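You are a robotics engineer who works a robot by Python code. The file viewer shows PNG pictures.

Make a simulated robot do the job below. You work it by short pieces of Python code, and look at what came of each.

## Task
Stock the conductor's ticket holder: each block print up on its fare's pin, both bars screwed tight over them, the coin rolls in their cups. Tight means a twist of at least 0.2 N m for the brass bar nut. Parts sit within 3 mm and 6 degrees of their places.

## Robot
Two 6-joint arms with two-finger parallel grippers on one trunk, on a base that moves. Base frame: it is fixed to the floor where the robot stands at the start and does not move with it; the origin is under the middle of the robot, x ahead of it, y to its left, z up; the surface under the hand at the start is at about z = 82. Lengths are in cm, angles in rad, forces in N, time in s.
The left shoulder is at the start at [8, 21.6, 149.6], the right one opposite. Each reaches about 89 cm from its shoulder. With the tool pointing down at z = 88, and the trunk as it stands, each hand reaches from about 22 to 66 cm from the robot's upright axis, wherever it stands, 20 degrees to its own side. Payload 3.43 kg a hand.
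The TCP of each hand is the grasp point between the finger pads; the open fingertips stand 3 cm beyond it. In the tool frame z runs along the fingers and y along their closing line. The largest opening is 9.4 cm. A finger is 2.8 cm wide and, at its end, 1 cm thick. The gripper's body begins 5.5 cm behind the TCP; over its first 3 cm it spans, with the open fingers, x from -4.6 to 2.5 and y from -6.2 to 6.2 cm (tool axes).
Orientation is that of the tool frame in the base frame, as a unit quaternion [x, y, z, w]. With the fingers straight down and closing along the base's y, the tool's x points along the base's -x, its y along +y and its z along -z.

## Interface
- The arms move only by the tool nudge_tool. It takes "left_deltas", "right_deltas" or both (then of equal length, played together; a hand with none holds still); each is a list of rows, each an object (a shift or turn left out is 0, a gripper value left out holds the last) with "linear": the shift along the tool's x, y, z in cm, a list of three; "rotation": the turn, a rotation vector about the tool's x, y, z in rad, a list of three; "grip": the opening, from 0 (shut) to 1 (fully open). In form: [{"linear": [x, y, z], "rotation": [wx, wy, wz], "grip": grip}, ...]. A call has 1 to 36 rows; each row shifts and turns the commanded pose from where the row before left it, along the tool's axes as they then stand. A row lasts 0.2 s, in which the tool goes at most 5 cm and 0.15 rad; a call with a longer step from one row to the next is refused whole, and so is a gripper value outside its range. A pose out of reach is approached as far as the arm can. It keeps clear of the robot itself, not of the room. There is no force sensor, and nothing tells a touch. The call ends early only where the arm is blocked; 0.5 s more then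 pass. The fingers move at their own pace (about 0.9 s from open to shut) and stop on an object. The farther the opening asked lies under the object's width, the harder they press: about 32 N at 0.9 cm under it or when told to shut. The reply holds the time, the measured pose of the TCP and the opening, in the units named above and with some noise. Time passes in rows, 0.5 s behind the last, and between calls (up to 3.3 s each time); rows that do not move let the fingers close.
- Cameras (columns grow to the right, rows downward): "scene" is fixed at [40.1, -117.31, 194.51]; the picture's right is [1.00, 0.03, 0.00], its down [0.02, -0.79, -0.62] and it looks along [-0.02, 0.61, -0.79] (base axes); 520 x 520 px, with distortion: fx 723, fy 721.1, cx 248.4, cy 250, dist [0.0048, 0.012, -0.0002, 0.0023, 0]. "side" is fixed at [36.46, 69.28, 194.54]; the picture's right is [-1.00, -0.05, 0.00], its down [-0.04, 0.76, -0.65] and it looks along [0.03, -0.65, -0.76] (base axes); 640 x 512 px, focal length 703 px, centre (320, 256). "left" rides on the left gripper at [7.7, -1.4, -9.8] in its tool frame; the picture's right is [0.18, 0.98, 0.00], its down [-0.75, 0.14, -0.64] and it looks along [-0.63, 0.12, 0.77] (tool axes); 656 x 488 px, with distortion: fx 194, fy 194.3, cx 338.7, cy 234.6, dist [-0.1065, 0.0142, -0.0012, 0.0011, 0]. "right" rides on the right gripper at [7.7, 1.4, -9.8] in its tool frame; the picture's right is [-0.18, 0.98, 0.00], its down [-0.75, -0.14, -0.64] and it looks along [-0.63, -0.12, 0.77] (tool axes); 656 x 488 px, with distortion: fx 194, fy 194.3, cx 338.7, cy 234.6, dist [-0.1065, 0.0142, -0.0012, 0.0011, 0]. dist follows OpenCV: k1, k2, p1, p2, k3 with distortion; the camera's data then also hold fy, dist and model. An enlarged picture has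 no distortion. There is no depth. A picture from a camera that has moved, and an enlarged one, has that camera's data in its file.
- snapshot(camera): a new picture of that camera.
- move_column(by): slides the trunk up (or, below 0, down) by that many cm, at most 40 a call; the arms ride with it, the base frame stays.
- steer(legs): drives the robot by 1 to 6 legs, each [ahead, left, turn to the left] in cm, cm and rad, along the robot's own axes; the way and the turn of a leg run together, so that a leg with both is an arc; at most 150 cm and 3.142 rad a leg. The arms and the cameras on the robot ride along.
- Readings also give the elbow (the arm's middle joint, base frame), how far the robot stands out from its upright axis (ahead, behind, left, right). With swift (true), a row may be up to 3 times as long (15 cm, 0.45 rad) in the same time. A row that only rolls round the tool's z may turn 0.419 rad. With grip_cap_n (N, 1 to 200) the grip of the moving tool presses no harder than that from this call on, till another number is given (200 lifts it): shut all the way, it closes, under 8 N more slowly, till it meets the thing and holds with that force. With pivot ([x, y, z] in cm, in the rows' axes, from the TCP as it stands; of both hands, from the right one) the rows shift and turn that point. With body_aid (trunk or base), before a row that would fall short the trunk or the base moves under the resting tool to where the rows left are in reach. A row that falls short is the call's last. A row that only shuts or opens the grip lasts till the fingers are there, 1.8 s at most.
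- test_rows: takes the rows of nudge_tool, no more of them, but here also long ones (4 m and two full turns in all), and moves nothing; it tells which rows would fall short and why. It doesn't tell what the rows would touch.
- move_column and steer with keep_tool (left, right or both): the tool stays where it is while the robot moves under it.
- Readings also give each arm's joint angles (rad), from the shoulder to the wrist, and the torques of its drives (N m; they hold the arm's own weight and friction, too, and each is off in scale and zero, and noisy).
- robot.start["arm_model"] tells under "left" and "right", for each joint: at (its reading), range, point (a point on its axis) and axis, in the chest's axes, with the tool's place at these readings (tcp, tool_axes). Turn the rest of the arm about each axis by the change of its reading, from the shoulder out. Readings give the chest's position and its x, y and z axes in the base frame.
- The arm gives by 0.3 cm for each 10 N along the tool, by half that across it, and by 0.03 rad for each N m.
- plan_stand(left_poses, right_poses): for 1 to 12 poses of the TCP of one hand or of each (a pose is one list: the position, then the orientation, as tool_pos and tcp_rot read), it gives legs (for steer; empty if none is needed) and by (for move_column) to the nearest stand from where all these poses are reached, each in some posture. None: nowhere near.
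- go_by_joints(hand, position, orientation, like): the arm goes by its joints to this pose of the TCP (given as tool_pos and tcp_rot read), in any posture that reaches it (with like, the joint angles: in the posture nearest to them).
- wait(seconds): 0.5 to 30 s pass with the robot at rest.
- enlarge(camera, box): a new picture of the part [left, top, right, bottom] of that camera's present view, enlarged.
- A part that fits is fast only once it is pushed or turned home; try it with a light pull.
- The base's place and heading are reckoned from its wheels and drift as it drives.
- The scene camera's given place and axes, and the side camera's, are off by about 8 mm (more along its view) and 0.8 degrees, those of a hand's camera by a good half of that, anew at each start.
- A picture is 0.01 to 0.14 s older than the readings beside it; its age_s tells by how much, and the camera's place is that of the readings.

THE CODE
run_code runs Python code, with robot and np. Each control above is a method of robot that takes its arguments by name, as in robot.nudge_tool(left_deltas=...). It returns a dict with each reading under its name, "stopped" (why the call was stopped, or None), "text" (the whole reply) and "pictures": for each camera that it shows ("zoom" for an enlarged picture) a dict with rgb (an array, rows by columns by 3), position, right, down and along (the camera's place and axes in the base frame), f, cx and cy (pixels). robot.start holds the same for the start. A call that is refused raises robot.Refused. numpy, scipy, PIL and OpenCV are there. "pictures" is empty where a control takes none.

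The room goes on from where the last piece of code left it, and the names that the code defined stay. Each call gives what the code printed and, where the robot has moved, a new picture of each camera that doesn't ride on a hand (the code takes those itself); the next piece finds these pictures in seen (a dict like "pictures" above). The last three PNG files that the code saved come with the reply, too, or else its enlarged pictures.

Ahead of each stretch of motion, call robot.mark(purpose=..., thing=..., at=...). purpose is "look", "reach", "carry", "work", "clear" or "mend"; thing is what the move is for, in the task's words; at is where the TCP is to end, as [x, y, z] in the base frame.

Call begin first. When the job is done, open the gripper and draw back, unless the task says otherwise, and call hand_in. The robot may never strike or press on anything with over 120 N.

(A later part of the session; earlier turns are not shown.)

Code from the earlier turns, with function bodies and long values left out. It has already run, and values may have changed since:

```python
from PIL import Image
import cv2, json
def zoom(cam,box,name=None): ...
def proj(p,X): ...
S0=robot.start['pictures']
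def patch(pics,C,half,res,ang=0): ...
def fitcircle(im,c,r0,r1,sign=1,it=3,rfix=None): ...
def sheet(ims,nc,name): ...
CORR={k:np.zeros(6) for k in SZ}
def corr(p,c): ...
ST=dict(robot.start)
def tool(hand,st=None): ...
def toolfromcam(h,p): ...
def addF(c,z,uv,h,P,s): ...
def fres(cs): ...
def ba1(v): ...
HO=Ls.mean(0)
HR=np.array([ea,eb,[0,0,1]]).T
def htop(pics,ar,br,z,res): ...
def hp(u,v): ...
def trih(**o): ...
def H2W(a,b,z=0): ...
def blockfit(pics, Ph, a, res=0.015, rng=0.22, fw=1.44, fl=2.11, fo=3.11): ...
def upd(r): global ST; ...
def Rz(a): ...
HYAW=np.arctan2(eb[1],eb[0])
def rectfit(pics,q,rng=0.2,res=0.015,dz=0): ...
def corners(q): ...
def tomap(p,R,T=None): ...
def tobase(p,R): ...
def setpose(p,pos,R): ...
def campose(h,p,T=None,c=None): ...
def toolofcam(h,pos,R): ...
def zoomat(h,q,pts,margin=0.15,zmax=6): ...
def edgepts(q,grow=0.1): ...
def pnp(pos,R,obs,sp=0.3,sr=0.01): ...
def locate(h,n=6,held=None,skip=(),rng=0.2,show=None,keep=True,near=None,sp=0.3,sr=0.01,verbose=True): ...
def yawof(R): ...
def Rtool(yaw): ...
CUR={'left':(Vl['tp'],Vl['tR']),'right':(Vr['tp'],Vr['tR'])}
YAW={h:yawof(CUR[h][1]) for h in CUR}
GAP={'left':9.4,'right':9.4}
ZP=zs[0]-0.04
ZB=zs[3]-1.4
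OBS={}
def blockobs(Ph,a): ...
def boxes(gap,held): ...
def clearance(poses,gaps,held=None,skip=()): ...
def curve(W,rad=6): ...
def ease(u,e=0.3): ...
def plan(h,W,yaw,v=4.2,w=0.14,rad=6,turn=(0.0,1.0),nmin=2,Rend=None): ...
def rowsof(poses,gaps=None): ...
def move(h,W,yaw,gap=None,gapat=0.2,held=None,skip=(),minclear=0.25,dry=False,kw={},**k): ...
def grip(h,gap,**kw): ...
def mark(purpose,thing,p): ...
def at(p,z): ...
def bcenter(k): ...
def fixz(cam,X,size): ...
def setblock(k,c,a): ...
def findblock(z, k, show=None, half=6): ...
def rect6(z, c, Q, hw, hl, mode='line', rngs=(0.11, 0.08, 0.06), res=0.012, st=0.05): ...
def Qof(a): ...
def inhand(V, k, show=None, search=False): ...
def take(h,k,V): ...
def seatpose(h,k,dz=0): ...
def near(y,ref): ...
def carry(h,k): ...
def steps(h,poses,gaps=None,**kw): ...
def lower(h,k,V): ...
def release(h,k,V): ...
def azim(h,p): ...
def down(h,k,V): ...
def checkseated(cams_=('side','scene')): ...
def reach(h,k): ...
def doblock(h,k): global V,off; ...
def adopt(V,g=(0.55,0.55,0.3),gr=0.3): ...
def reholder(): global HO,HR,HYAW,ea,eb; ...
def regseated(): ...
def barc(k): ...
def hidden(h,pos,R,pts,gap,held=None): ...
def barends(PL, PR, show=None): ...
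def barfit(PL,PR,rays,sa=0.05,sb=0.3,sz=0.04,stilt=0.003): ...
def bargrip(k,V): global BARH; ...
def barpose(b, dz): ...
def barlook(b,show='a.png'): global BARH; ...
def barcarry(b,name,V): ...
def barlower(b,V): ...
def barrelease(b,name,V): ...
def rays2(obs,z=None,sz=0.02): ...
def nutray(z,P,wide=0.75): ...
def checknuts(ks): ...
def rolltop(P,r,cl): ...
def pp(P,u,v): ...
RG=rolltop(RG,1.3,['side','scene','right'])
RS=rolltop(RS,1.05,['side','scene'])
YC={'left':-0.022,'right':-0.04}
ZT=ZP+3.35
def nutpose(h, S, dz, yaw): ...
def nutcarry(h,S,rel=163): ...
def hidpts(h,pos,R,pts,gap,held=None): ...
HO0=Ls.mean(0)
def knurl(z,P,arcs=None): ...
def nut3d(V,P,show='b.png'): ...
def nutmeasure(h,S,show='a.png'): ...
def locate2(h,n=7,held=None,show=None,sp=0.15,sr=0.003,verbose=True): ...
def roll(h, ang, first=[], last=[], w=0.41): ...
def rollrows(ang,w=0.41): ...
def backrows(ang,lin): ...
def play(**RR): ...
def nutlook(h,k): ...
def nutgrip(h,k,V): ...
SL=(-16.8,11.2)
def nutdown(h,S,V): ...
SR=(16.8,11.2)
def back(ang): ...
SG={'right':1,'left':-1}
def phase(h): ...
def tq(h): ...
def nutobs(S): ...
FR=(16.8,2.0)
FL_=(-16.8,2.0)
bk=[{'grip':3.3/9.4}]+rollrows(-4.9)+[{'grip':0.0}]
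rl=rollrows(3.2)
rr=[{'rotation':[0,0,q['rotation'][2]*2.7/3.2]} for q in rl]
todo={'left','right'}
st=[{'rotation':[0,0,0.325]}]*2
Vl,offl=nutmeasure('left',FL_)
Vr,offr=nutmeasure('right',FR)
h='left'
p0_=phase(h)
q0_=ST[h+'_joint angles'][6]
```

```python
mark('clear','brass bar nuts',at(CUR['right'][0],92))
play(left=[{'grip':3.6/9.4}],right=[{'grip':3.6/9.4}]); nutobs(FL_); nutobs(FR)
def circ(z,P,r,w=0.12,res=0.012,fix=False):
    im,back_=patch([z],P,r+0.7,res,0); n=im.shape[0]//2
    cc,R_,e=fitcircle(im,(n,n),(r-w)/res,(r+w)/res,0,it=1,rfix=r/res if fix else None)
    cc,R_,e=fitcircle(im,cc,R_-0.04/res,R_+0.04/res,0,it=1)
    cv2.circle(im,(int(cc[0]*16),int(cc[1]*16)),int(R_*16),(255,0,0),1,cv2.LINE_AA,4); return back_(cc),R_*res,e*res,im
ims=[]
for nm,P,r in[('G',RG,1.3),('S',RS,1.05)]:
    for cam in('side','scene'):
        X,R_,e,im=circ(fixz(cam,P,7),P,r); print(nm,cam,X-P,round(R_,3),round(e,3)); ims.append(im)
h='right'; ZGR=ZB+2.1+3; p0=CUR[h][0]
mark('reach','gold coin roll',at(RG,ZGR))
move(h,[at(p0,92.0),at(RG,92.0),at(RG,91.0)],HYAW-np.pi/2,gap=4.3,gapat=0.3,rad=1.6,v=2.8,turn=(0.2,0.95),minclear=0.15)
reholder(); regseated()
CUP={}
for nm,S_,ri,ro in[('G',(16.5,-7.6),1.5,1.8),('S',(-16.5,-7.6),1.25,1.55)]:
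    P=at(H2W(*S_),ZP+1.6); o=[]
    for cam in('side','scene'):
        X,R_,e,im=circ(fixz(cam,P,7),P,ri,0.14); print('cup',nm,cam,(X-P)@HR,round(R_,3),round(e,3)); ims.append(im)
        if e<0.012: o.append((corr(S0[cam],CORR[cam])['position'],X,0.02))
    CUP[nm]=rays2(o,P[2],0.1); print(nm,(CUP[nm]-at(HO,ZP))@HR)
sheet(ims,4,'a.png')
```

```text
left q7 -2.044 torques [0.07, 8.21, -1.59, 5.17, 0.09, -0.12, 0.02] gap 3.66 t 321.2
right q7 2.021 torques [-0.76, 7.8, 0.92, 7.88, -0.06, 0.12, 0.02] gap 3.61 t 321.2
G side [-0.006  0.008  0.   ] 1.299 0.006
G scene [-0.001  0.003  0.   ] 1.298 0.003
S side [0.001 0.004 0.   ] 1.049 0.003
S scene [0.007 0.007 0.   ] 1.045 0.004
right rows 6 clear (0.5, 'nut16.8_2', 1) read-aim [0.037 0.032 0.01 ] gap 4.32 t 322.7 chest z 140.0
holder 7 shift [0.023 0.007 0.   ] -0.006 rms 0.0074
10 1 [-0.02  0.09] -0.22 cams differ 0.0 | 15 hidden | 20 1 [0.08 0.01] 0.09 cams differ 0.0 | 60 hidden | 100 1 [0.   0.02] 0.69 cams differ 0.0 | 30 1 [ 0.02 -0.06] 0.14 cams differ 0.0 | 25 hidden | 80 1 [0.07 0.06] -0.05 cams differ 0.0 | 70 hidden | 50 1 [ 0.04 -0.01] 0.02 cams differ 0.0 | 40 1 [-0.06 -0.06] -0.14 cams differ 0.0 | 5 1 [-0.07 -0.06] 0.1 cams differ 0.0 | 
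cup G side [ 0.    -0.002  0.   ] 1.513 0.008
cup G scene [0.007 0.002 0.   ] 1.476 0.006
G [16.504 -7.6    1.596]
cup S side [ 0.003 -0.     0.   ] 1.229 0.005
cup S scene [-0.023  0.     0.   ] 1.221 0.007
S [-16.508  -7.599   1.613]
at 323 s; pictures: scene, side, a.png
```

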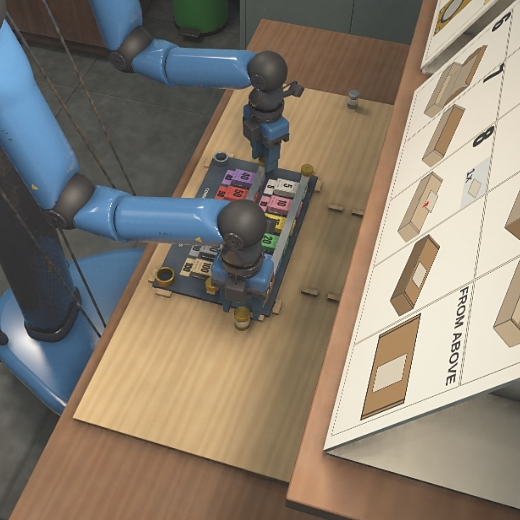

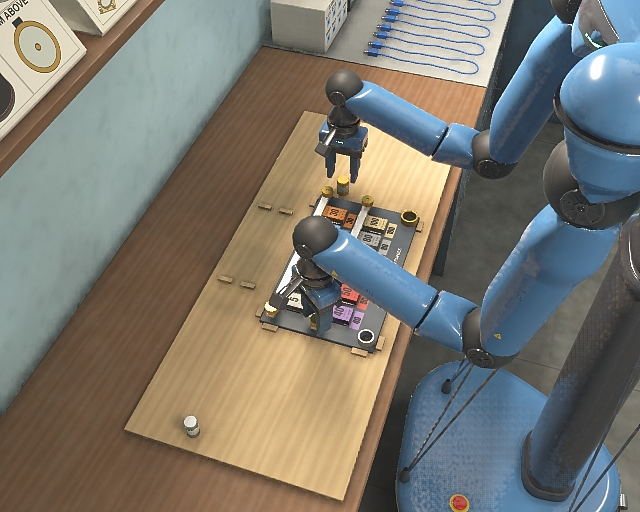

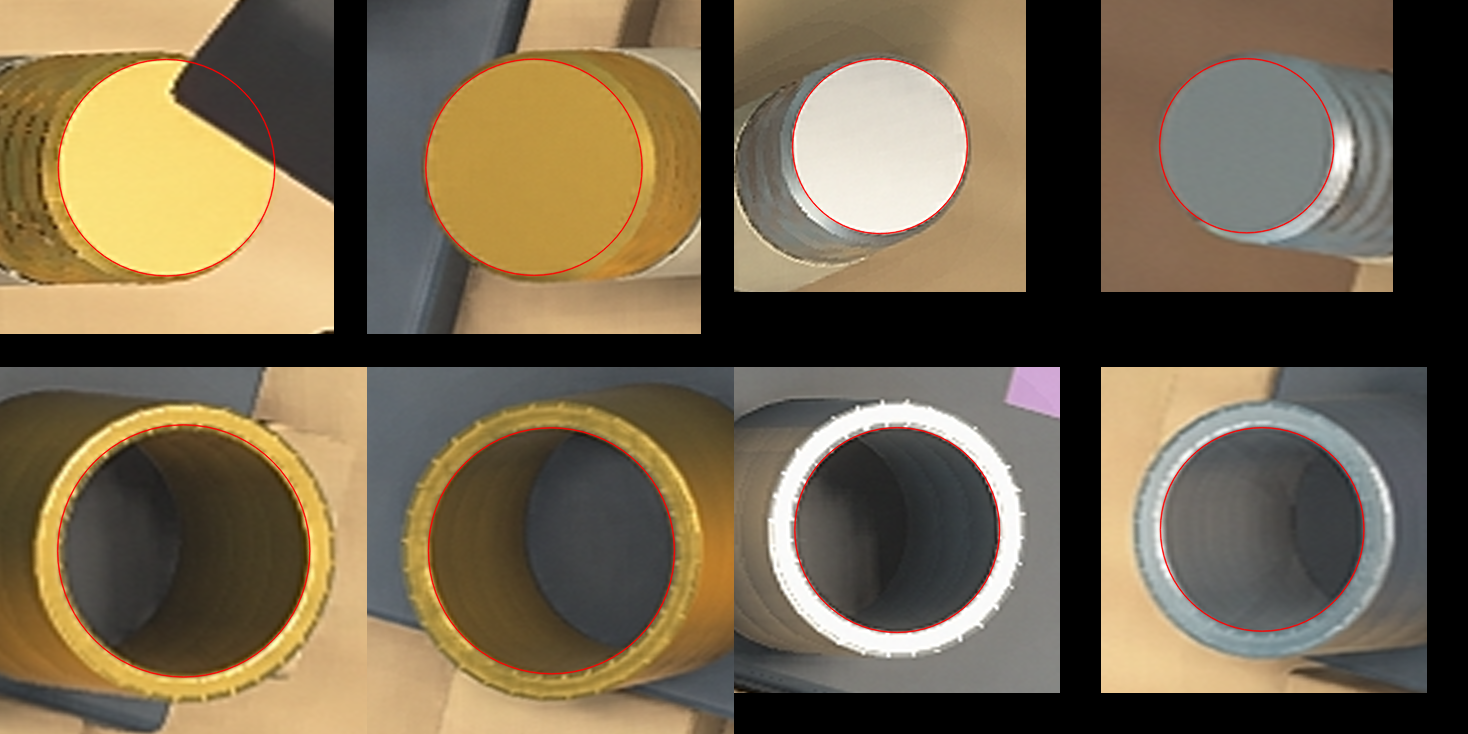

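```python
RR={'G':1.299,'S':1.048}; RH={}
def roll3d(V,P,k,w=0.25,show='b.png'):
    h=V['h']; z=setpose(zoomat(h,setpose(V['p'],V['pos'],V['R']),P+np.array([[-2,-2,0],[2,2,0],[2,-2,0],[-2,2,0]])),V['pos'],V['R'])
    X,R_,e,im=circ(z,P,RR[k],w)
    for i in range(2):
        X=V['pos']+(X-V['pos'])*RR[k]/R_; X,R_,e,im=circ(z,X,RR[k],0.05)
    sheet([z['rgb'],im],2,show); return X,e
def rollgrip(h,k,P):
    V=locate2(h,6); X,e=roll3d(V,P,k); t=V['tR'].T@(X-V['tp']); print('roll seen at',X-P,round(e,4),'in tool',t); assert np.linalg.norm(X-P)<0.45 and e<0.01
    if V['fr']<0.85: V['tp']=P-V['tR']@t
    print('tool-aim',V['tp']-CUR[h][0]); adopt(V,g=(0.6,0.6,0.4)); R=Rtool(YAW[h]); c=P-R@[0,YC[h],0]
    poses=[(at(c,ZGR+z),R) for z in(2.3,1.2,0.35,0)]; g=2*RR[k]+0.2-0.7
    r=upd(robot.nudge_tool(**{h+'_deltas':rowsof([CUR[h]]+poses)+[{'grip':g/9.4}]})); CUR[h]=poses[-1]; GAP[h]=g
    print('gap',ST[h+'_finger_gap'],r['stopped']); OBS.pop('roll'+k)
    V=locate2(h,0,verbose=False); X,e=roll3d(V,V['tp']+V['tR']@[0,YC[h],ZGR-P[2]],k); RH[h]=V['tR'].T@(X-V['tp']); print('in hand',RH[h],round(e,4)); return V
def cuppose(h,k,dz,yaw):
    # the roll's foot dz above the cup's floor
    R=Rtool(yaw); return at(H2W(16.5 if k=='G' else -16.5,-7.6),ZP+4.02+dz)-R@RH[h],R
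HELDR=(1.5,1.5,1.0,5.2); HROLL=[((0,0,3.1),(1.4,1.4,2.0))]
def rollmeasure(h,k):
    V=locate2(h,6,held=HELDR,show='a.png'); X,e=roll3d(V,V['tp']+V['tR']@RH[h],k,0.1); RH[h]=V['tR'].T@(X-V['tp'])
    C=at(H2W(16.5 if k=='G' else -16.5,-7.6),ZP+4.02); off=(X-C)@HR; print('roll top - place',off,'in tool',RH[h],round(e,4),ST[h+'_joint torques'])
    for cam in('side','scene'):
        Y,R_,e,im=circ(fixz(cam,X,6),X,RR[k],0.1); print(cam,(Y-X)@HR,round(R_,3),round(e,3),end=' | ')
    print(); return V,off
h='right'; V=rollgrip(h,'G',RG); y=YAW[h]; p,R=cuppose(h,'G',2.3,y); p0=CUR[h][0]
mark('carry','gold coin roll',cuppose(h,'G',0,y)[0])
W=[at(p0,92.0),at(H2W(21.4,-1.5),92.0),at(p,92.0),p]
move(h,W,y,held=HROLL,rad=3,v=2.6,dry=True)
move(h,W,y,held=HROLL,rad=3,v=2.6)
V,off=rollmeasure(h,'G')
```

```text
right ['S30', 'L30', 'S100', 'L25', 'S80', 'L100'] n 360 inliers 1.0 sd [0.005 0.004 0.021] tool [ 38.69  -47.169  90.901] yaw -105.8 tilt [0.063 0.077] seen-reported [-0.021  0.003  0.039] [ 0.062 -0.123 -0.076]
roll seen at [-0.012 -0.006  0.012] 0.0034 in tool [-0.077 -0.147  3.883]
tool-aim [ 0.146  0.023 -0.099]
gap 2.7 None
in hand [0.525 0.092 0.405] 0.0058
rows 12 clearance (0.02, 'cupR', 12) every row is in reach
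rows 12 clearance (0.02, 'cupR', 12) every row is in reach
Traceback (most recent call last):
  File "code77", line 31, in <module>
    move(h,W,y,held=HROLL,rad=3,v=2.6)
    ~~~~^^^^^^^^^^^^^^^^^^^^^^^^^^^^^^
  File "code19", line 72, in move
    if not dry: raise RuntimeError('too close')
                ^^^^^^^^^^^^^^^^^^^^^^^^^^^^^^^
RuntimeError: too close
at 325 s; pictures: scene, side, b.png
```

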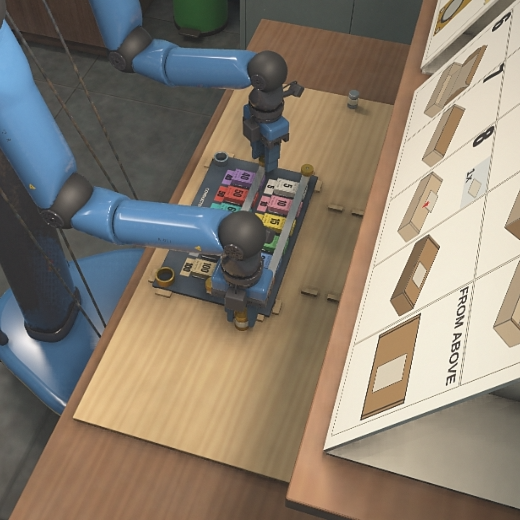

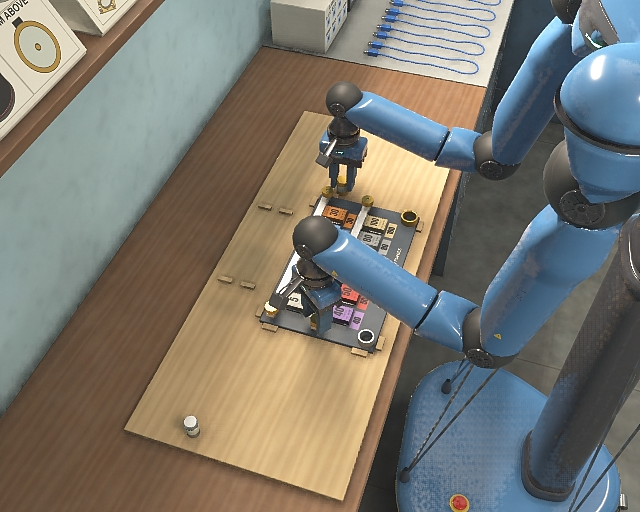

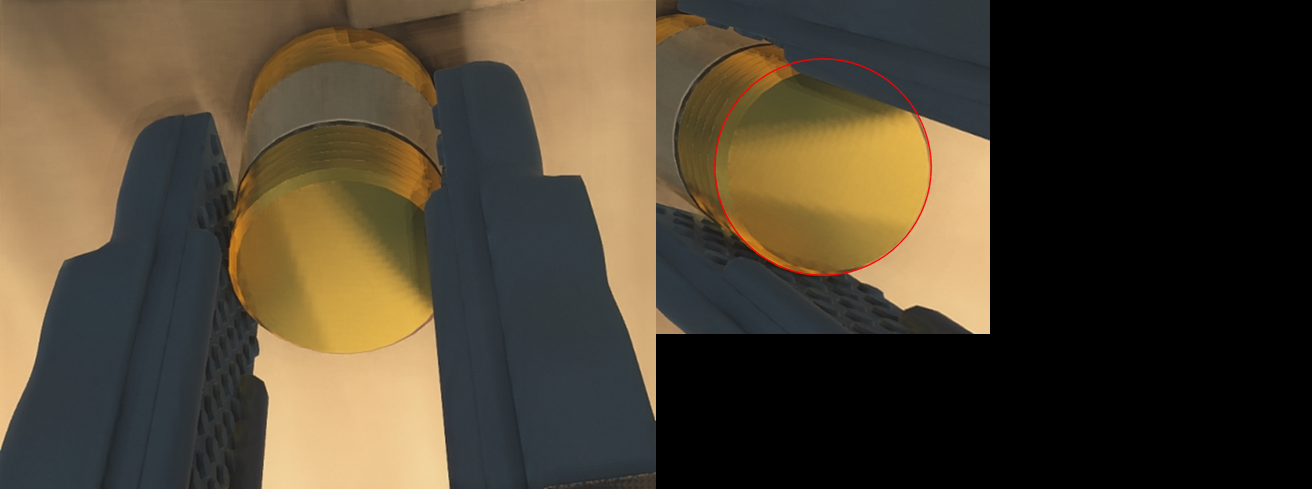

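```python
def rollinhand(h,k,P):
    V=locate2(h,6,held=HELDR); o=[]
    for cam in('side','scene'):
        z=fixz(cam,P,6); Y,R_,e,im=circ(z,P,RR[k],0.08); print(cam,(Y-P),round(R_,3),round(e,3),end=' | ')
        if e<0.01 and abs(R_-RR[k])<0.02: o.append((z['position'],Y,0.02))
    X=rays2(o,P[2],0.02) if o else P; t=V['tR'].T@(X-V['tp']); print('in tool',t); return V,t
def rolloverlay(V,k,P,name='b.png'):
    h=V['h']; z=setpose(zoomat(h,setpose(V['p'],V['pos'],V['R']),P+np.array([[-2.5,-2.5,0],[2.5,2.5,0],[2.5,-2.5,0],[-2.5,2.5,0]])),V['pos'],V['R']); im=z['rgb'].copy()
    th=np.linspace(0,2*np.pi,60)
    for u in proj(z,P+RR[k]*np.c_[np.cos(th),np.sin(th),0*th]): cv2.circle(im,(int(u[0]*16),int(u[1]*16)),20,(255,0,0),-1,cv2.LINE_AA,4)
    Image.fromarray(im).save(name)
def rollmeasure(h,k):
    V=locate2(h,6,held=HELDR,show='a.png'); X=V['tp']+V['tR']@RH[h]; rolloverlay(V,k,X)
    C=at(H2W(16.5 if k=='G' else -16.5,-7.6),ZP+4.02); off=(X-C)@HR; print('roll top - place',off,ST[h+'_joint torques'])
    for cam in('side','scene'):
        Y,R_,e,im=circ(fixz(cam,X,6),X,RR[k],0.08); print(cam,(Y-X)@HR,round(R_,3),round(e,3),end=' | ')
    print(); return V,off
V,t=rollinhand(h,'G',RG); t[1]=YC[h]; RH[h]=t; assert abs(t[0])<0.25 and abs(t[2]-1.08)<0.25 and V['fr']>0.85
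adopt(V); y=YAW[h]; p,R=cuppose(h,'G',2.3,y); p0=CUR[h][0]
mark('carry','gold coin roll',cuppose(h,'G',0,y)[0])
move(h,[at(p0,92.0),at(H2W(21.4,-1.5),92.0),at(p,92.0),p],y,held=HROLL,rad=3,v=2.6)
V,off=rollmeasure(h,'G')
```

```text
right ['S30', 'L30', 'L25', 'S100', 'S80', 'L100'] n 336 inliers 1.0 sd [0.006 0.003 0.02 ] tool [ 38.637 -47.136  88.179] yaw -105.37 tilt [0.1   0.034] seen-reported [ 0.013  0.012 -0.065] [ 0.04  -0.161 -0.009]
side [ 0.034 -0.007  0.   ] 1.3 0.008 | scene [ 0.045 -0.002  0.   ] 1.298 0.01 | in tool [-0.074 -0.038  1.172]
right rows 12 clear (0.79, 'cupR', 12) read-aim [-0.246  0.132  0.103] gap 2.7 t 327.4 chest z 140.0
right ['L100', 'S100', 'L80', 'S80', 'L70', 'L30'] n 410 inliers 0.98 sd [0.005 0.008 0.014] tool [ 23.763 -37.92   91.236] yaw -105.39 tilt [0.05  0.096] seen-reported [ 0.039  0.045 -0.05 ] [ 0.16  -0.189 -0.022]
roll top - place [ 0.018 -0.104  2.259] [0.08, 3.67, 1.01, 7.72, 0.0, 0.03, -0.07]
side [0.047 0.007 0.   ] 1.295 0.008 | scene [-0.049 -0.016  0.   ] 1.302 0.007 |
at 327 s; pictures: scene, side, a.png, b.png
```

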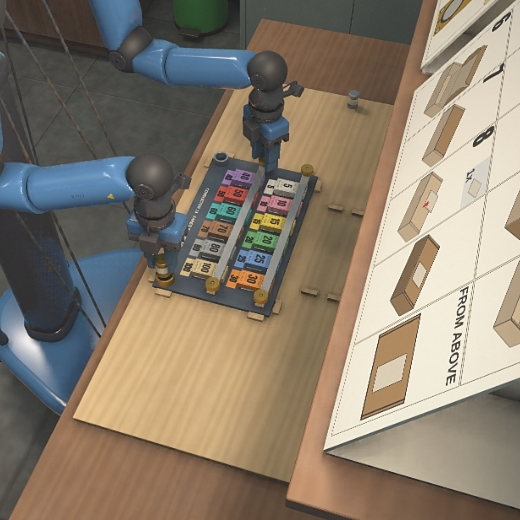

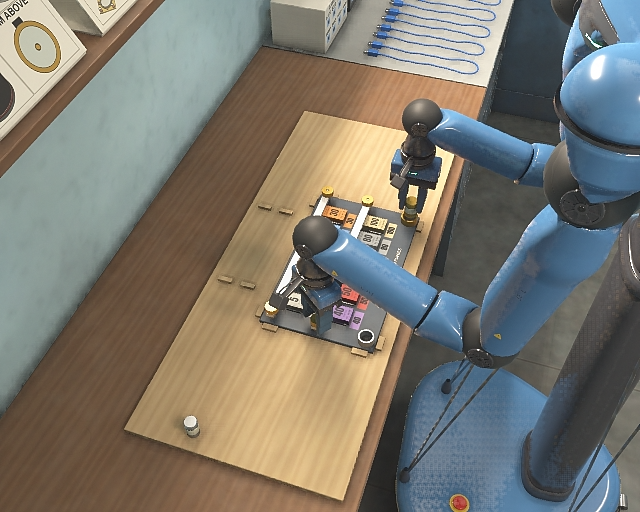

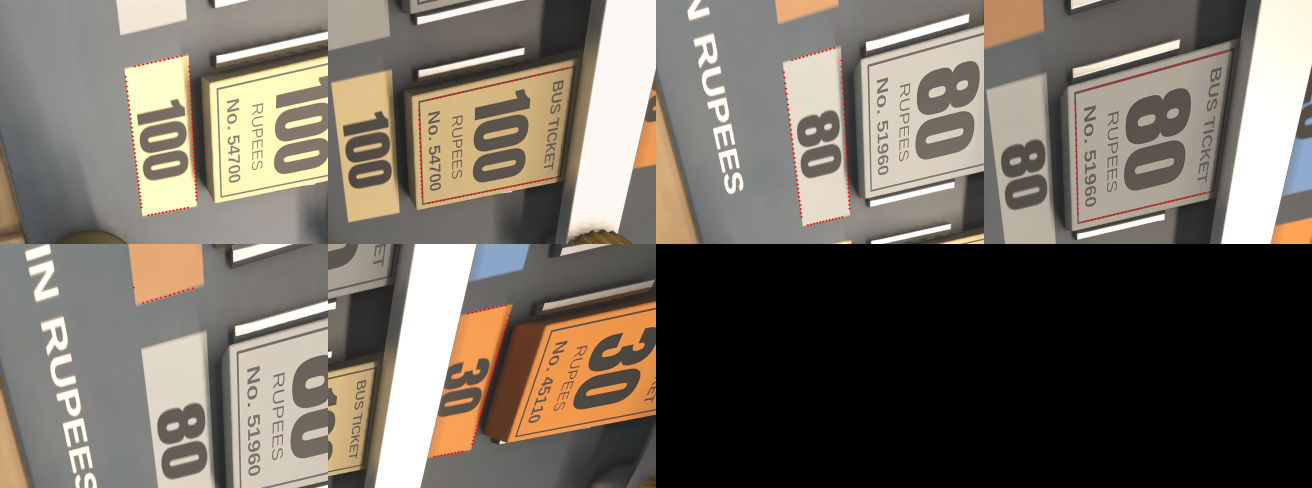

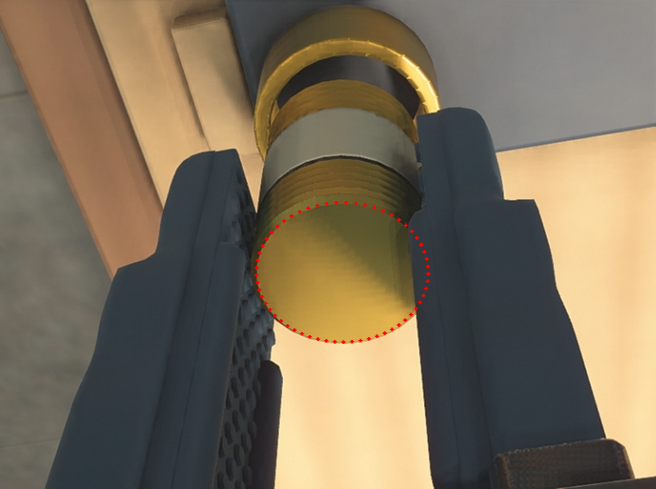

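```python
def rolldown(h,k,V):
    adopt(V,g=(0.65,0.65,0.4)); y=YAW[h]
    steps(h,[cuppose(h,k,d,y) for d in(2.05,1.75,1.45,0.95,0.35,-0.05)])
    return rollmeasure(h,k)
V,off=rolldown('right','G',V)
```

```text
right ['L100', 'S100', 'L80', 'S80', 'L30', 'L25'] n 419 inliers 0.98 sd [0.003 0.005 0.012] tool [ 23.868 -38.029  89.008] yaw -105.39 tilt [0.042 0.045] seen-reported [0.192 0.122 0.005] [ 0.142 -0.047 -0.004]
roll top - place [0.094 0.026 0.031] [-0.85, 2.8, 0.71, 8.18, -0.19, 0.28, 0.01]
side [0.062 0.004 0.   ] 1.301 0.01 | scene [-0.025 -0.014  0.   ] 1.287 0.008 |
at 329 s; pictures: scene, side, a.png, b.png
```

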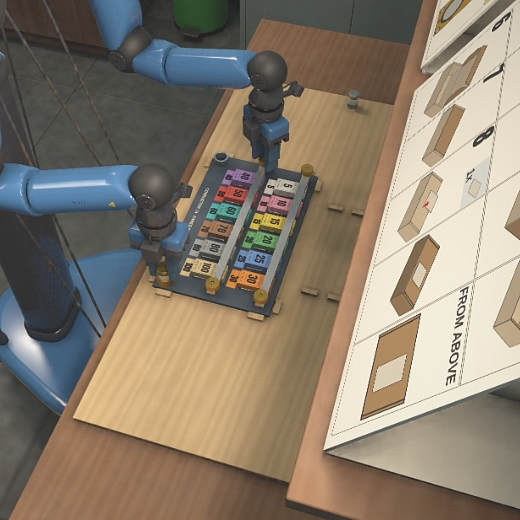

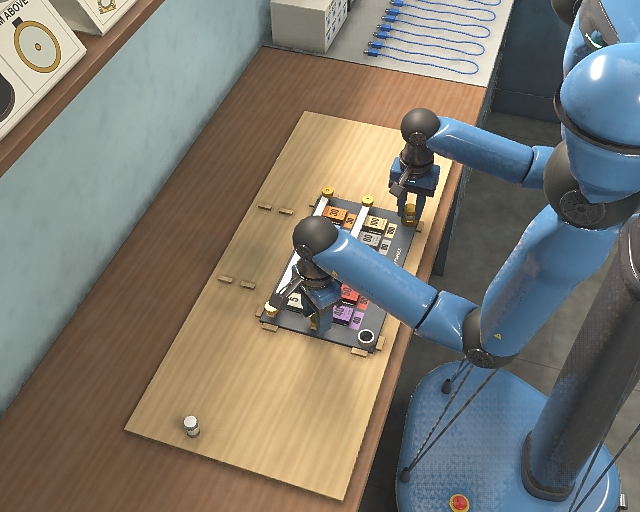

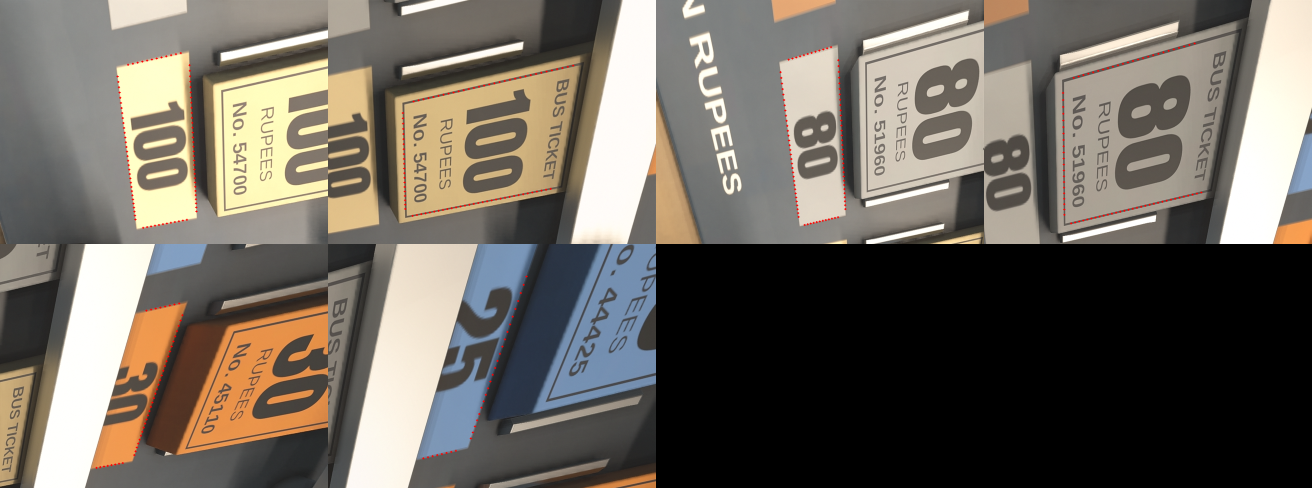

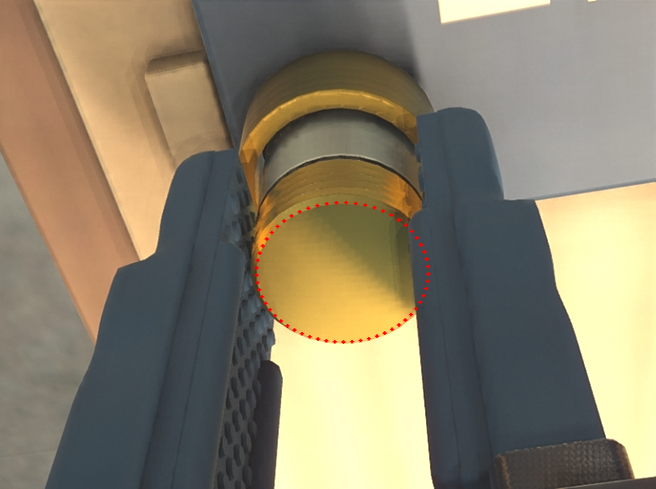

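```python
h='right'; pk=np.array([24,-60,93.]); mark('clear','gold coin roll',pk); adopt(V); grip(h,4.4)
OBS['rollG2']=[(*H2W(16.5,-7.6)[:2],1.4,ZP+4.1)]
p0=CUR[h][0]; move(h,[at(p0,93),pk],YAW[h],gap=9.4,gapat=0.55,rad=2.2)
h='left'; p0=CUR[h][0]; mark('reach','silver coin roll',at(RS,ZGR))
for cam in('side','scene'):
    X,R_,e,im=circ(fixz(cam,RS,7),RS,1.05); print(cam,X-RS,round(R_,3),round(e,3))
move(h,[at(p0,92.3),at(RS,92.3),at(RS,91.0)],np.radians(-75),gap=4.0,gapat=0.3,rad=2.0,turn=(0.15,0.95),minclear=0.15)
reholder(); regseated()
V=locate2(h,4); X,e=roll3d(V,RS,'S'); print(X-RS,e,V['tp']-CUR[h][0])
Image.fromarray(fixz('side',at(H2W(16.5,-7.6),86),8)['rgb']).save('a.png')
```

```text
gap 4.38
right rows 9 clear (0.73, 'rollG2', 2) read-aim [-0.05   0.153  0.25 ] gap 9.42 t 331.7 chest z 140.0
side [0.001 0.004 0.   ] 1.049 0.003
scene [0.006 0.007 0.   ] 1.045 0.004
left rows 13 clear (0.44, 'laid2', 1) read-aim [-0.205  0.075  0.04 ] gap 4.06 t 334.8 chest z 140.0
holder 18 shift [0.001 0.001 0.   ] -0.017 rms 0.0052
10 2 [-0.04  0.09] -0.16 cams differ 0.015 | 15 2 [0.07 0.09] 0.02 cams differ 0.027 | 20 2 [0.07 0.01] 0.03 cams differ 0.017 | 60 1 [-0.01  0.08] -0.03 cams differ 0.0 | 100 1 [-0.    0.02] 0.72 cams differ 0.0 | 30 2 [ 0.03 -0.05] 0.11 cams differ 0.015 | 25 2 [ 0.01 -0.04] 0.19 cams differ 0.025 | 80 1 [0.07 0.06] -0.0 cams differ 0.0 | 70 2 [-0.   -0.02] 0.05 cams differ 0.008 | 50 2 [ 0.03 -0.02] 0.09 cams differ 0.018 | 40 2 [-0.07 -0.07] -0.1 cams differ 0.006 | 5 2 [-0.09 -0.07] 0.2 cams differ 0.013 | 
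left [] n 0 inliers 0 sd None tool [62.189 13.83  91.075] yaw -74.76 tilt [-0.102 -0.012] seen-reported [0. 0. 0.] [0. 0. 0.]
[ 0.058 -0.    -0.028] 0.0013863826838251612 [-0.118  0.142  0.075]
at 335 s; pictures: scene, side, b.png, a.png
```

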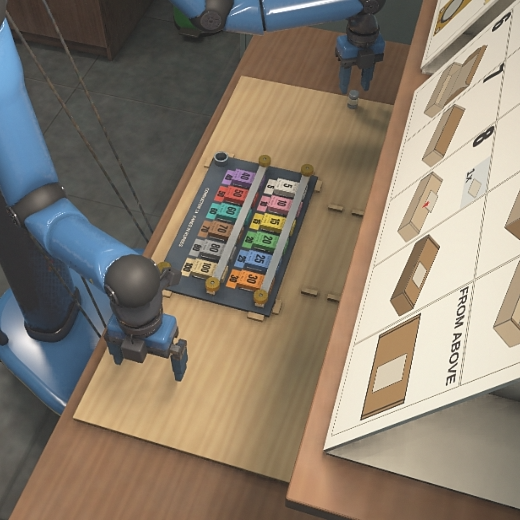

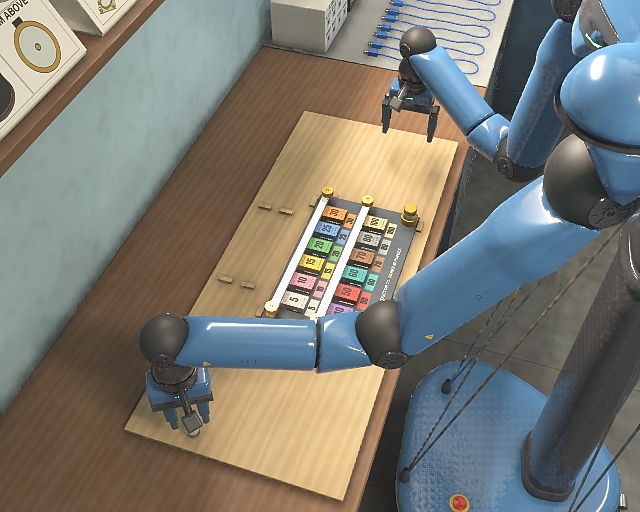

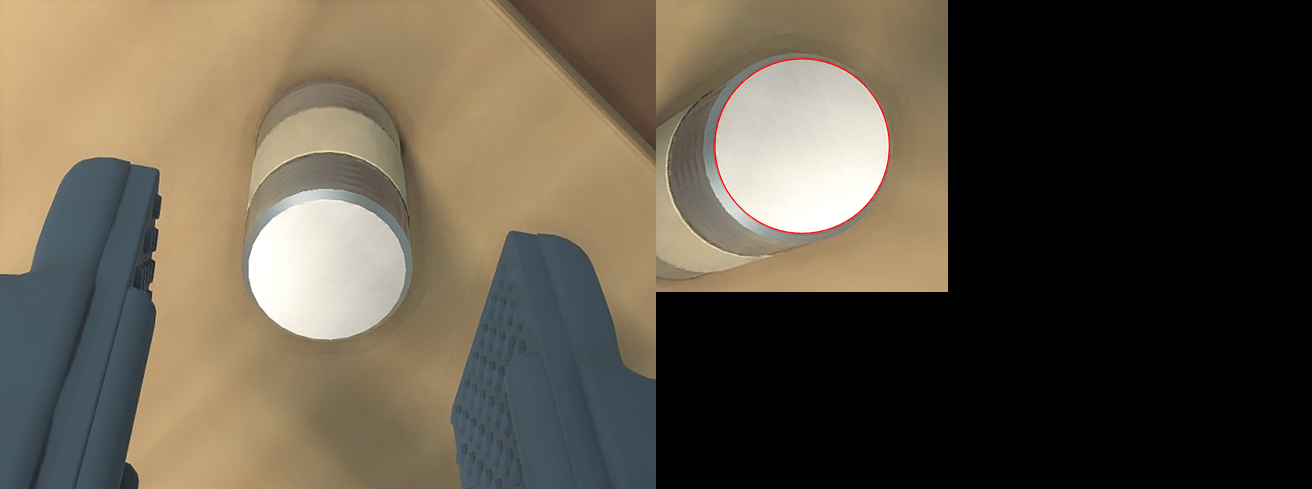

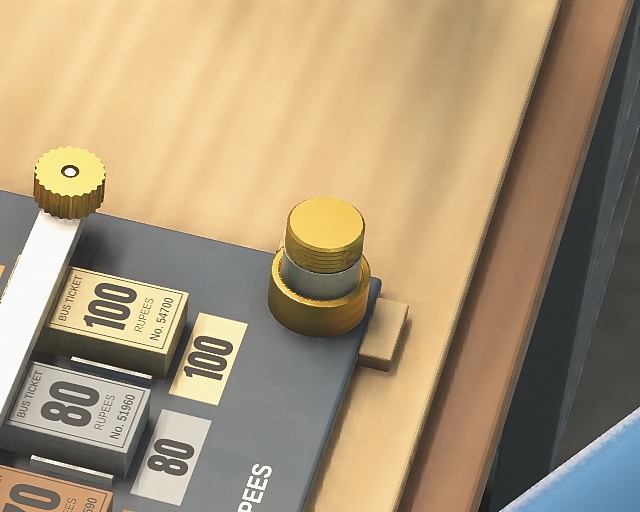

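```python
V=rollgrip('left','S',RS)
if not(abs(RH['left'][0])<0.25 and abs(RH['left'][2]-1.08)<0.25): print('fit off; using the nominal place'); RH['left']=np.array([0,YC['left'],1.08])
h='left'; y=np.radians(-100); p,R=cuppose(h,'S',2.3,y); p0=CUR[h][0]
mark('carry','silver coin roll',cuppose(h,'S',0,y)[0])
move(h,[at(p0,92.3),at(p,92.3),p],y,held=HROLL,rad=3.5,turn=(0.1,0.9))
V,off=rollmeasure(h,'S')
X,e=roll3d(V,V['tp']+V['tR']@RH[h],'S',0.08,'c.png'); print('by the hand camera',V['tR'].T@(X-V['tp']),e)
```

```text
left [] n 0 inliers 0 sd None tool [62.189 13.83  91.075] yaw -74.76 tilt [-0.102 -0.012] seen-reported [0. 0. 0.] [0. 0. 0.]
roll seen at [ 0.059 -0.001 -0.029] 0.0013 in tool [-0.185  0.14   4.098]
tool-aim [-0.176  0.143  0.105]
gap 2.19 None
in hand [ 0.511 -0.081  0.355] 0.0097
fit off; using the nominal place
left rows 14 clear (0.7, 'cupL', 14) read-aim [-0.071 -0.079 -0.125] gap 2.19 t 340.6 chest z 140.0
left ['S40', 'L50', 'L5', 'S5', 'S10'] n 215 inliers 0.94 sd [0.011 0.011 0.017] tool [32.755 -6.322 91.055] yaw -99.76 tilt [ 0.032 -0.221] seen-reported [ 0.075 -0.049  0.085] [-0.074  0.003  0.062]
roll top - place [ 0.1   -0.051  2.17 ] [0.0, 4.85, -2.23, 5.43, 0.16, -0.14, -0.02]
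side [0.028 0.004 0.   ] 1.032 0.018 | scene [-0.083 -0.027  0.   ] 1.046 0.007 | 
by the hand camera [-0.036 -0.017  1.024] 0.0030445260130141493
at 341 s; pictures: scene, side, a.png, b.png, c.png
```

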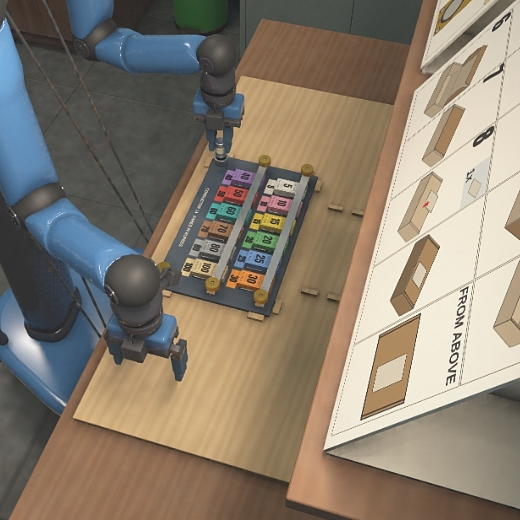

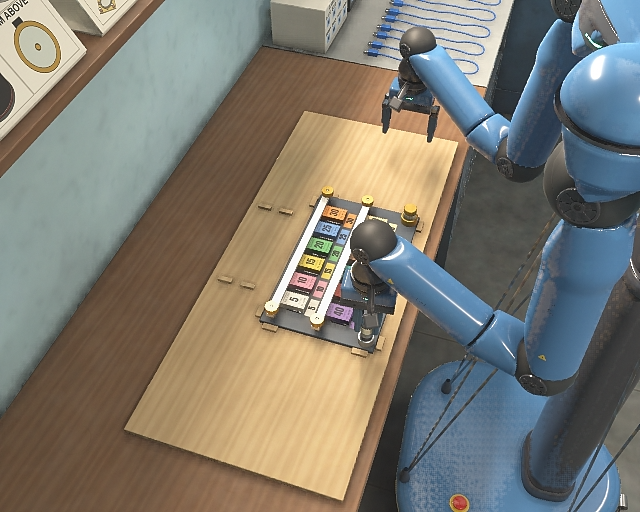

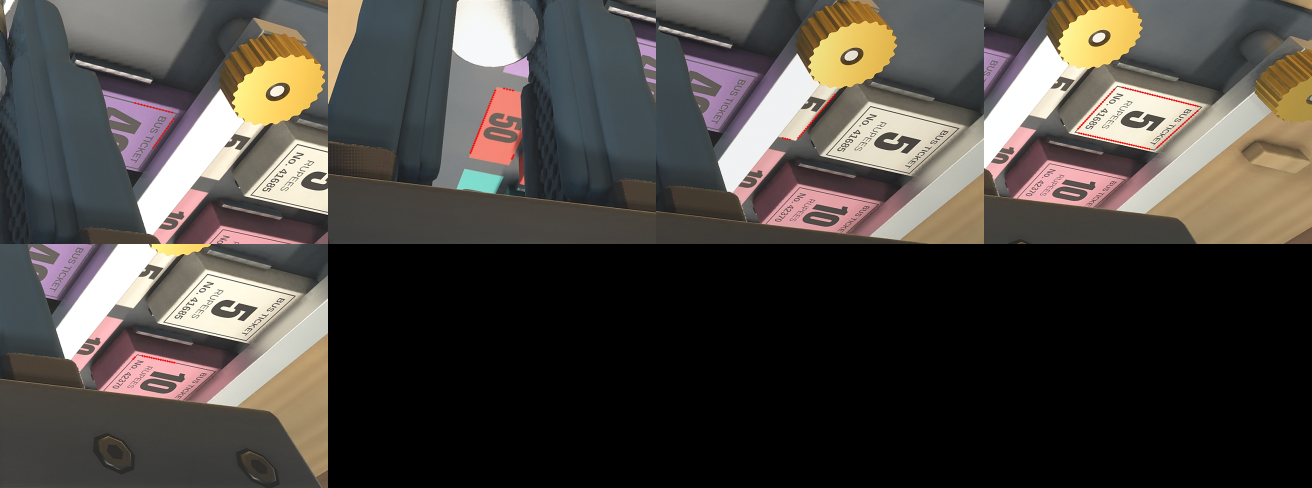

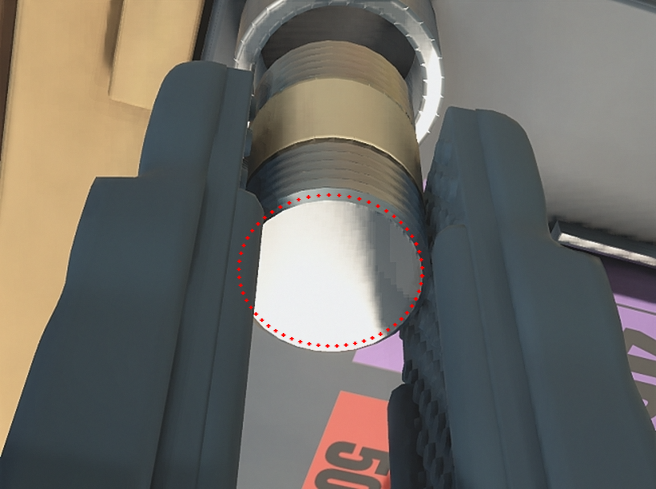

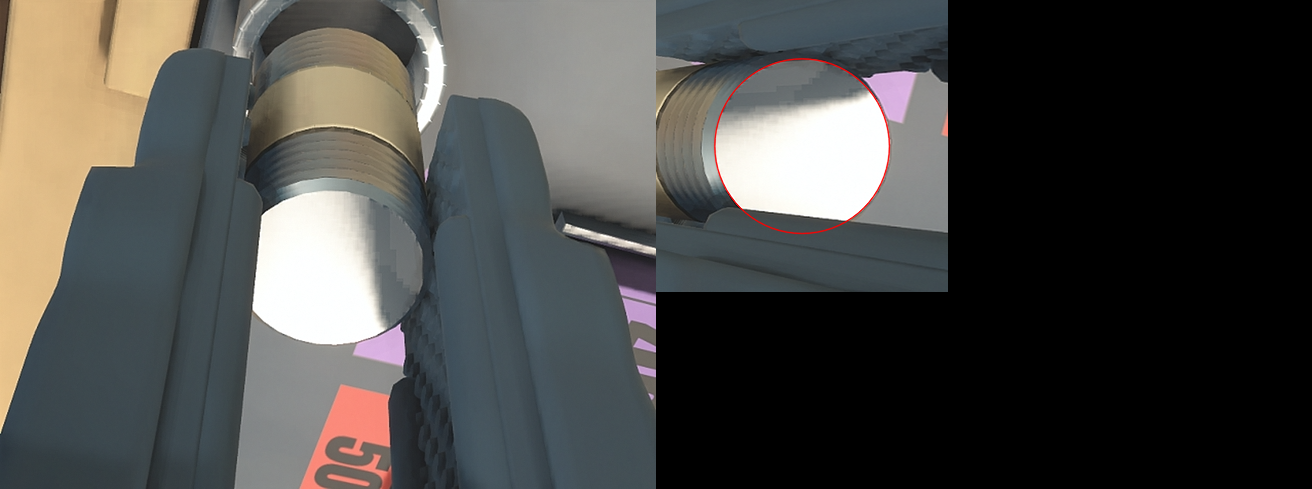

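```python
RH['left']=np.array([-0.025,-0.017,1.01])
V,off=rolldown('left','S',V)
```

```text
left ['L40', 'S40', 'L50', 'L5', 'S5'] n 139 inliers 0.95 sd [0.009 0.015 0.019] tool [32.833 -6.183 88.823] yaw -99.7 tilt [ 0.122 -0.092] seen-reported [-0.022 -0.093  0.031] [-0.079 -0.029  0.232]
roll top - place [-0.033 -0.005  0.008] [-0.66, 4.14, -1.76, 3.34, 0.09, -0.06, 0.06]
side [-0.006  0.022  0.   ] 1.054 0.019 | scene [-0.018  0.01   0.   ] 1.046 0.008 |
at 342 s; pictures: scene, side, a.png, b.png
```

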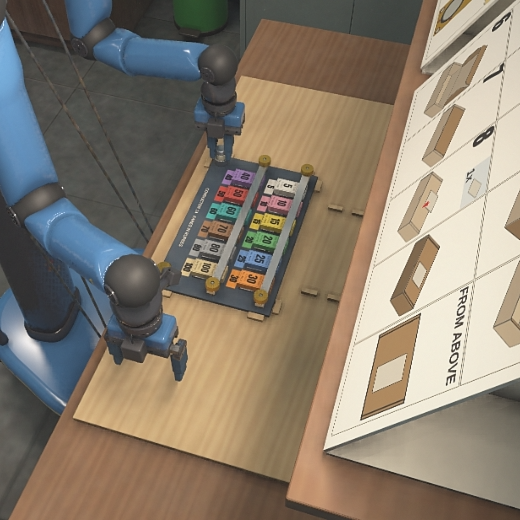

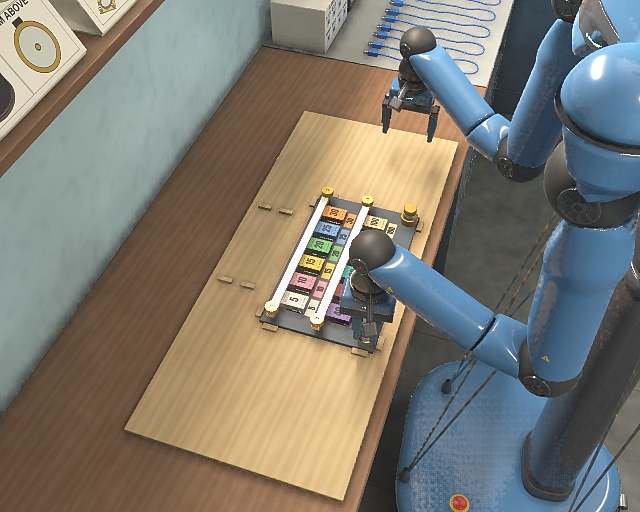

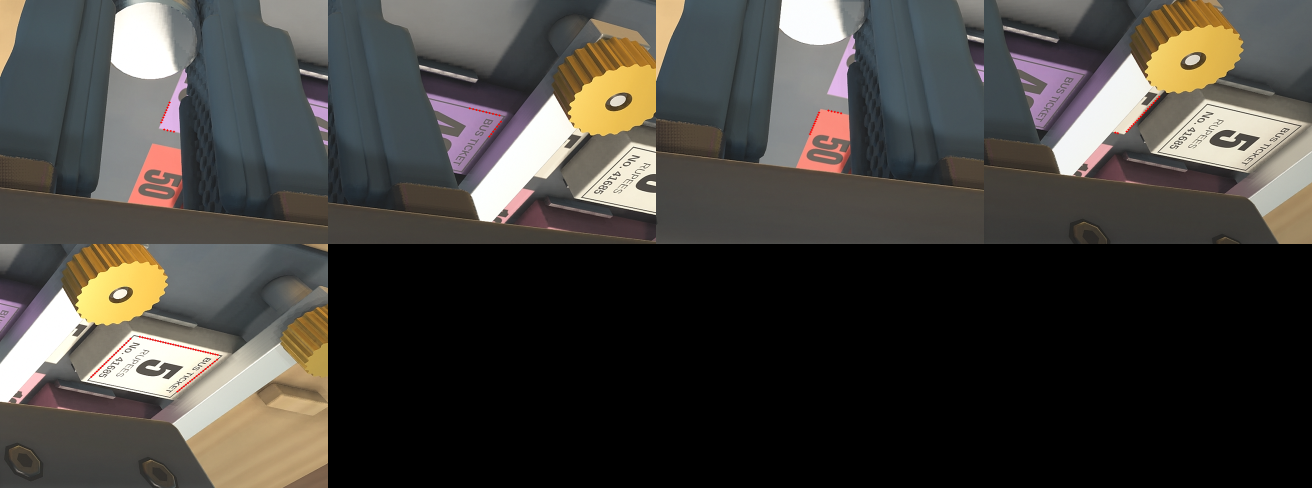

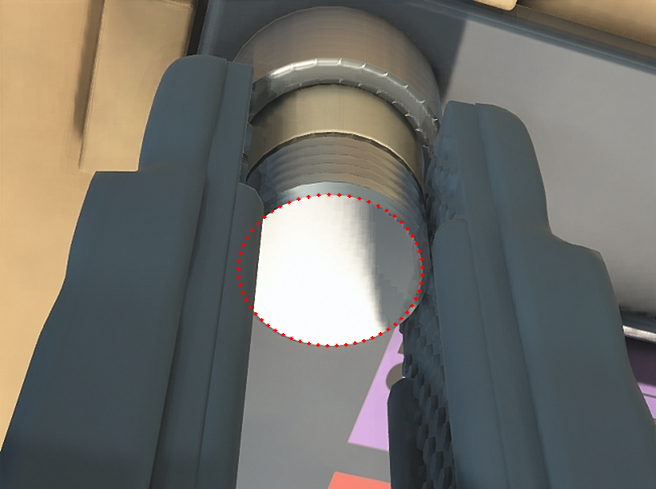

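```python
h='left'; pk=np.array([37,21,93.]); mark('clear','silver coin roll',pk); grip(h,4.0)
OBS['rollS2']=[(*H2W(-16.5,-7.6)[:2],1.15,ZP+4.1)]
p0=CUR[h][0]; move(h,[at(p0,93),pk],YAW[h],gap=9.4,gapat=0.55,rad=2.2)
reholder(); regseated()
for S_ in(SL,SR,FL_,FR):
    P=at(H2W(*S_),ZT+0.05); o=[]
    for cam in('side','scene'):
        z=fixz(cam,P,6); X,r0,A,fr,im=knurl(z,P); o.append((z['position'],X,0.02)); print(cam,round(fr,2),end=' ')
    print('nut',S_,(rays2(o)-at(H2W(*S_),ZP+2.2+1.2))@HR)
for k,a in(('G',16.5),('S',-16.5)):
    P=at(H2W(a,-7.6),ZP+4.02); o=[]
    for cam in('side','scene'):
        z=fixz(cam,P,6); X,R_,e,im=circ(z,P,RR[k],0.15); o.append((z['position'],X,0.02)); print(cam,round(R_,3),round(e,3),end=' ')
    print('roll',k,(rays2(o)-P)@HR)
print('holder moved',(HO-HO0)[:2],np.degrees(HYAW)+15.594)
zoom('side',[245,170,445,360],'a.png'); zoom('scene',[145,140,335,330],'b.png')
```

```text
gap 4.0
left rows 11 clear (0.58, 'cupL', 1) read-aim [-0.007  0.054 -0.02 ] gap 9.4 t 345.3 chest z 140.0
holder 19 shift [-0. -0.  0.] 0.005 rms 0.0049
10 2 [-0.04  0.09] -0.17 cams differ 0.016 | 15 2 [0.08 0.09] 0.01 cams differ 0.027 | 20 2 [0.07 0.01] 0.03 cams differ 0.017 | 60 1 [-0.01  0.08] -0.03 cams differ 0.0 | 100 1 [0.   0.02] 0.71 cams differ 0.0 | 30 2 [ 0.03 -0.06] 0.11 cams differ 0.011 | 25 2 [ 0.01 -0.05] 0.19 cams differ 0.02 | 80 1 [0.07 0.06] -0.01 cams differ 0.0 | 70 2 [-0.   -0.02] 0.06 cams differ 0.008 | 50 2 [ 0.03 -0.02] 0.08 cams differ 0.018 | 40 2 [-0.07 -0.07] -0.07 cams differ 0.019 | 5 2 [-0.09 -0.07] 0.19 cams differ 0.014 | 
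side 0.9 scene 0.75 nut (-16.8, 11.2) [-0.008  0.011 -0.016]
side 0.86 scene 0.86 nut (16.8, 11.2) [ 0.012  0.003 -0.008]
side 0.91 scene 0.78 nut (-16.8, 2.0) [-0.009  0.004 -0.012]
side 0.84 scene 0.89 nut (16.8, 2.0) [ 0.016  0.001 -0.014]
side 1.299 0.004 scene 1.263 0.02 roll G [0.052 0.021 0.034]
side 1.055 0.005 scene 1.044 0.005 roll S [-0.059  0.003 -0.004]
holder moved [-0.019  0.055] -0.23178424716831003
at 345 s; pictures: scene, side, a.png, b.png
```

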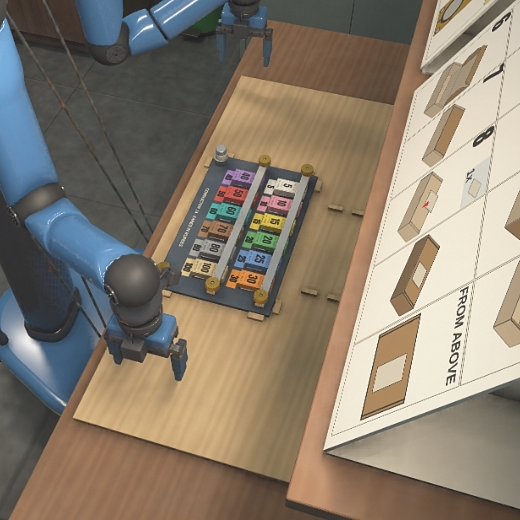

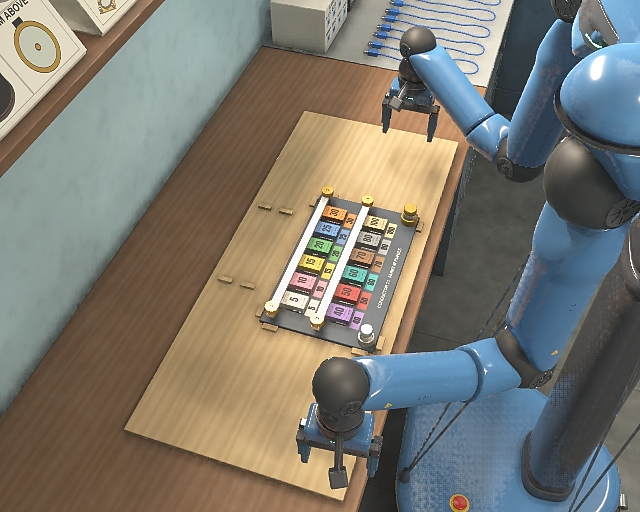

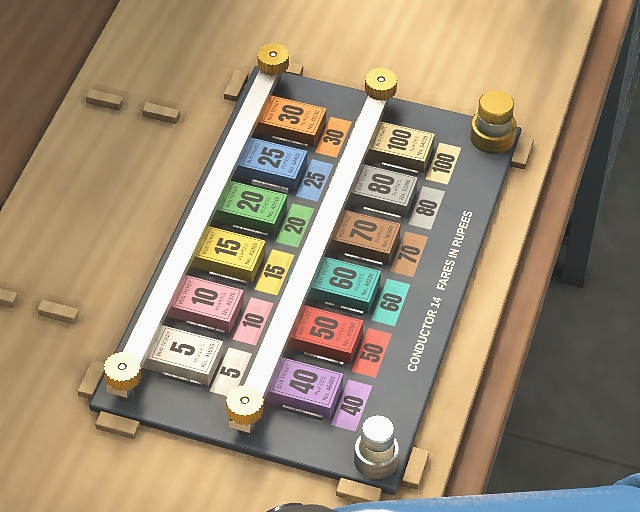

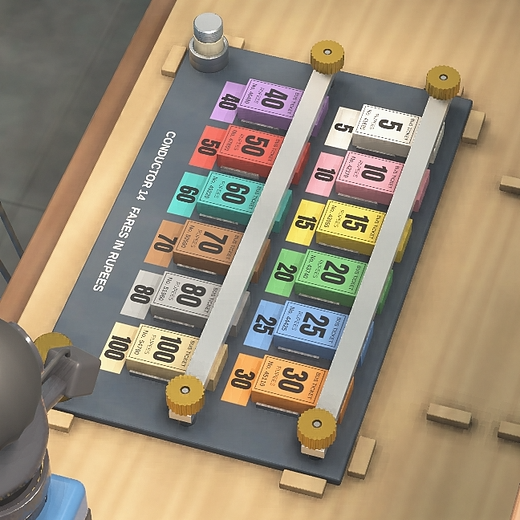

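Request:
hand_in()

```text
Handed in.
```

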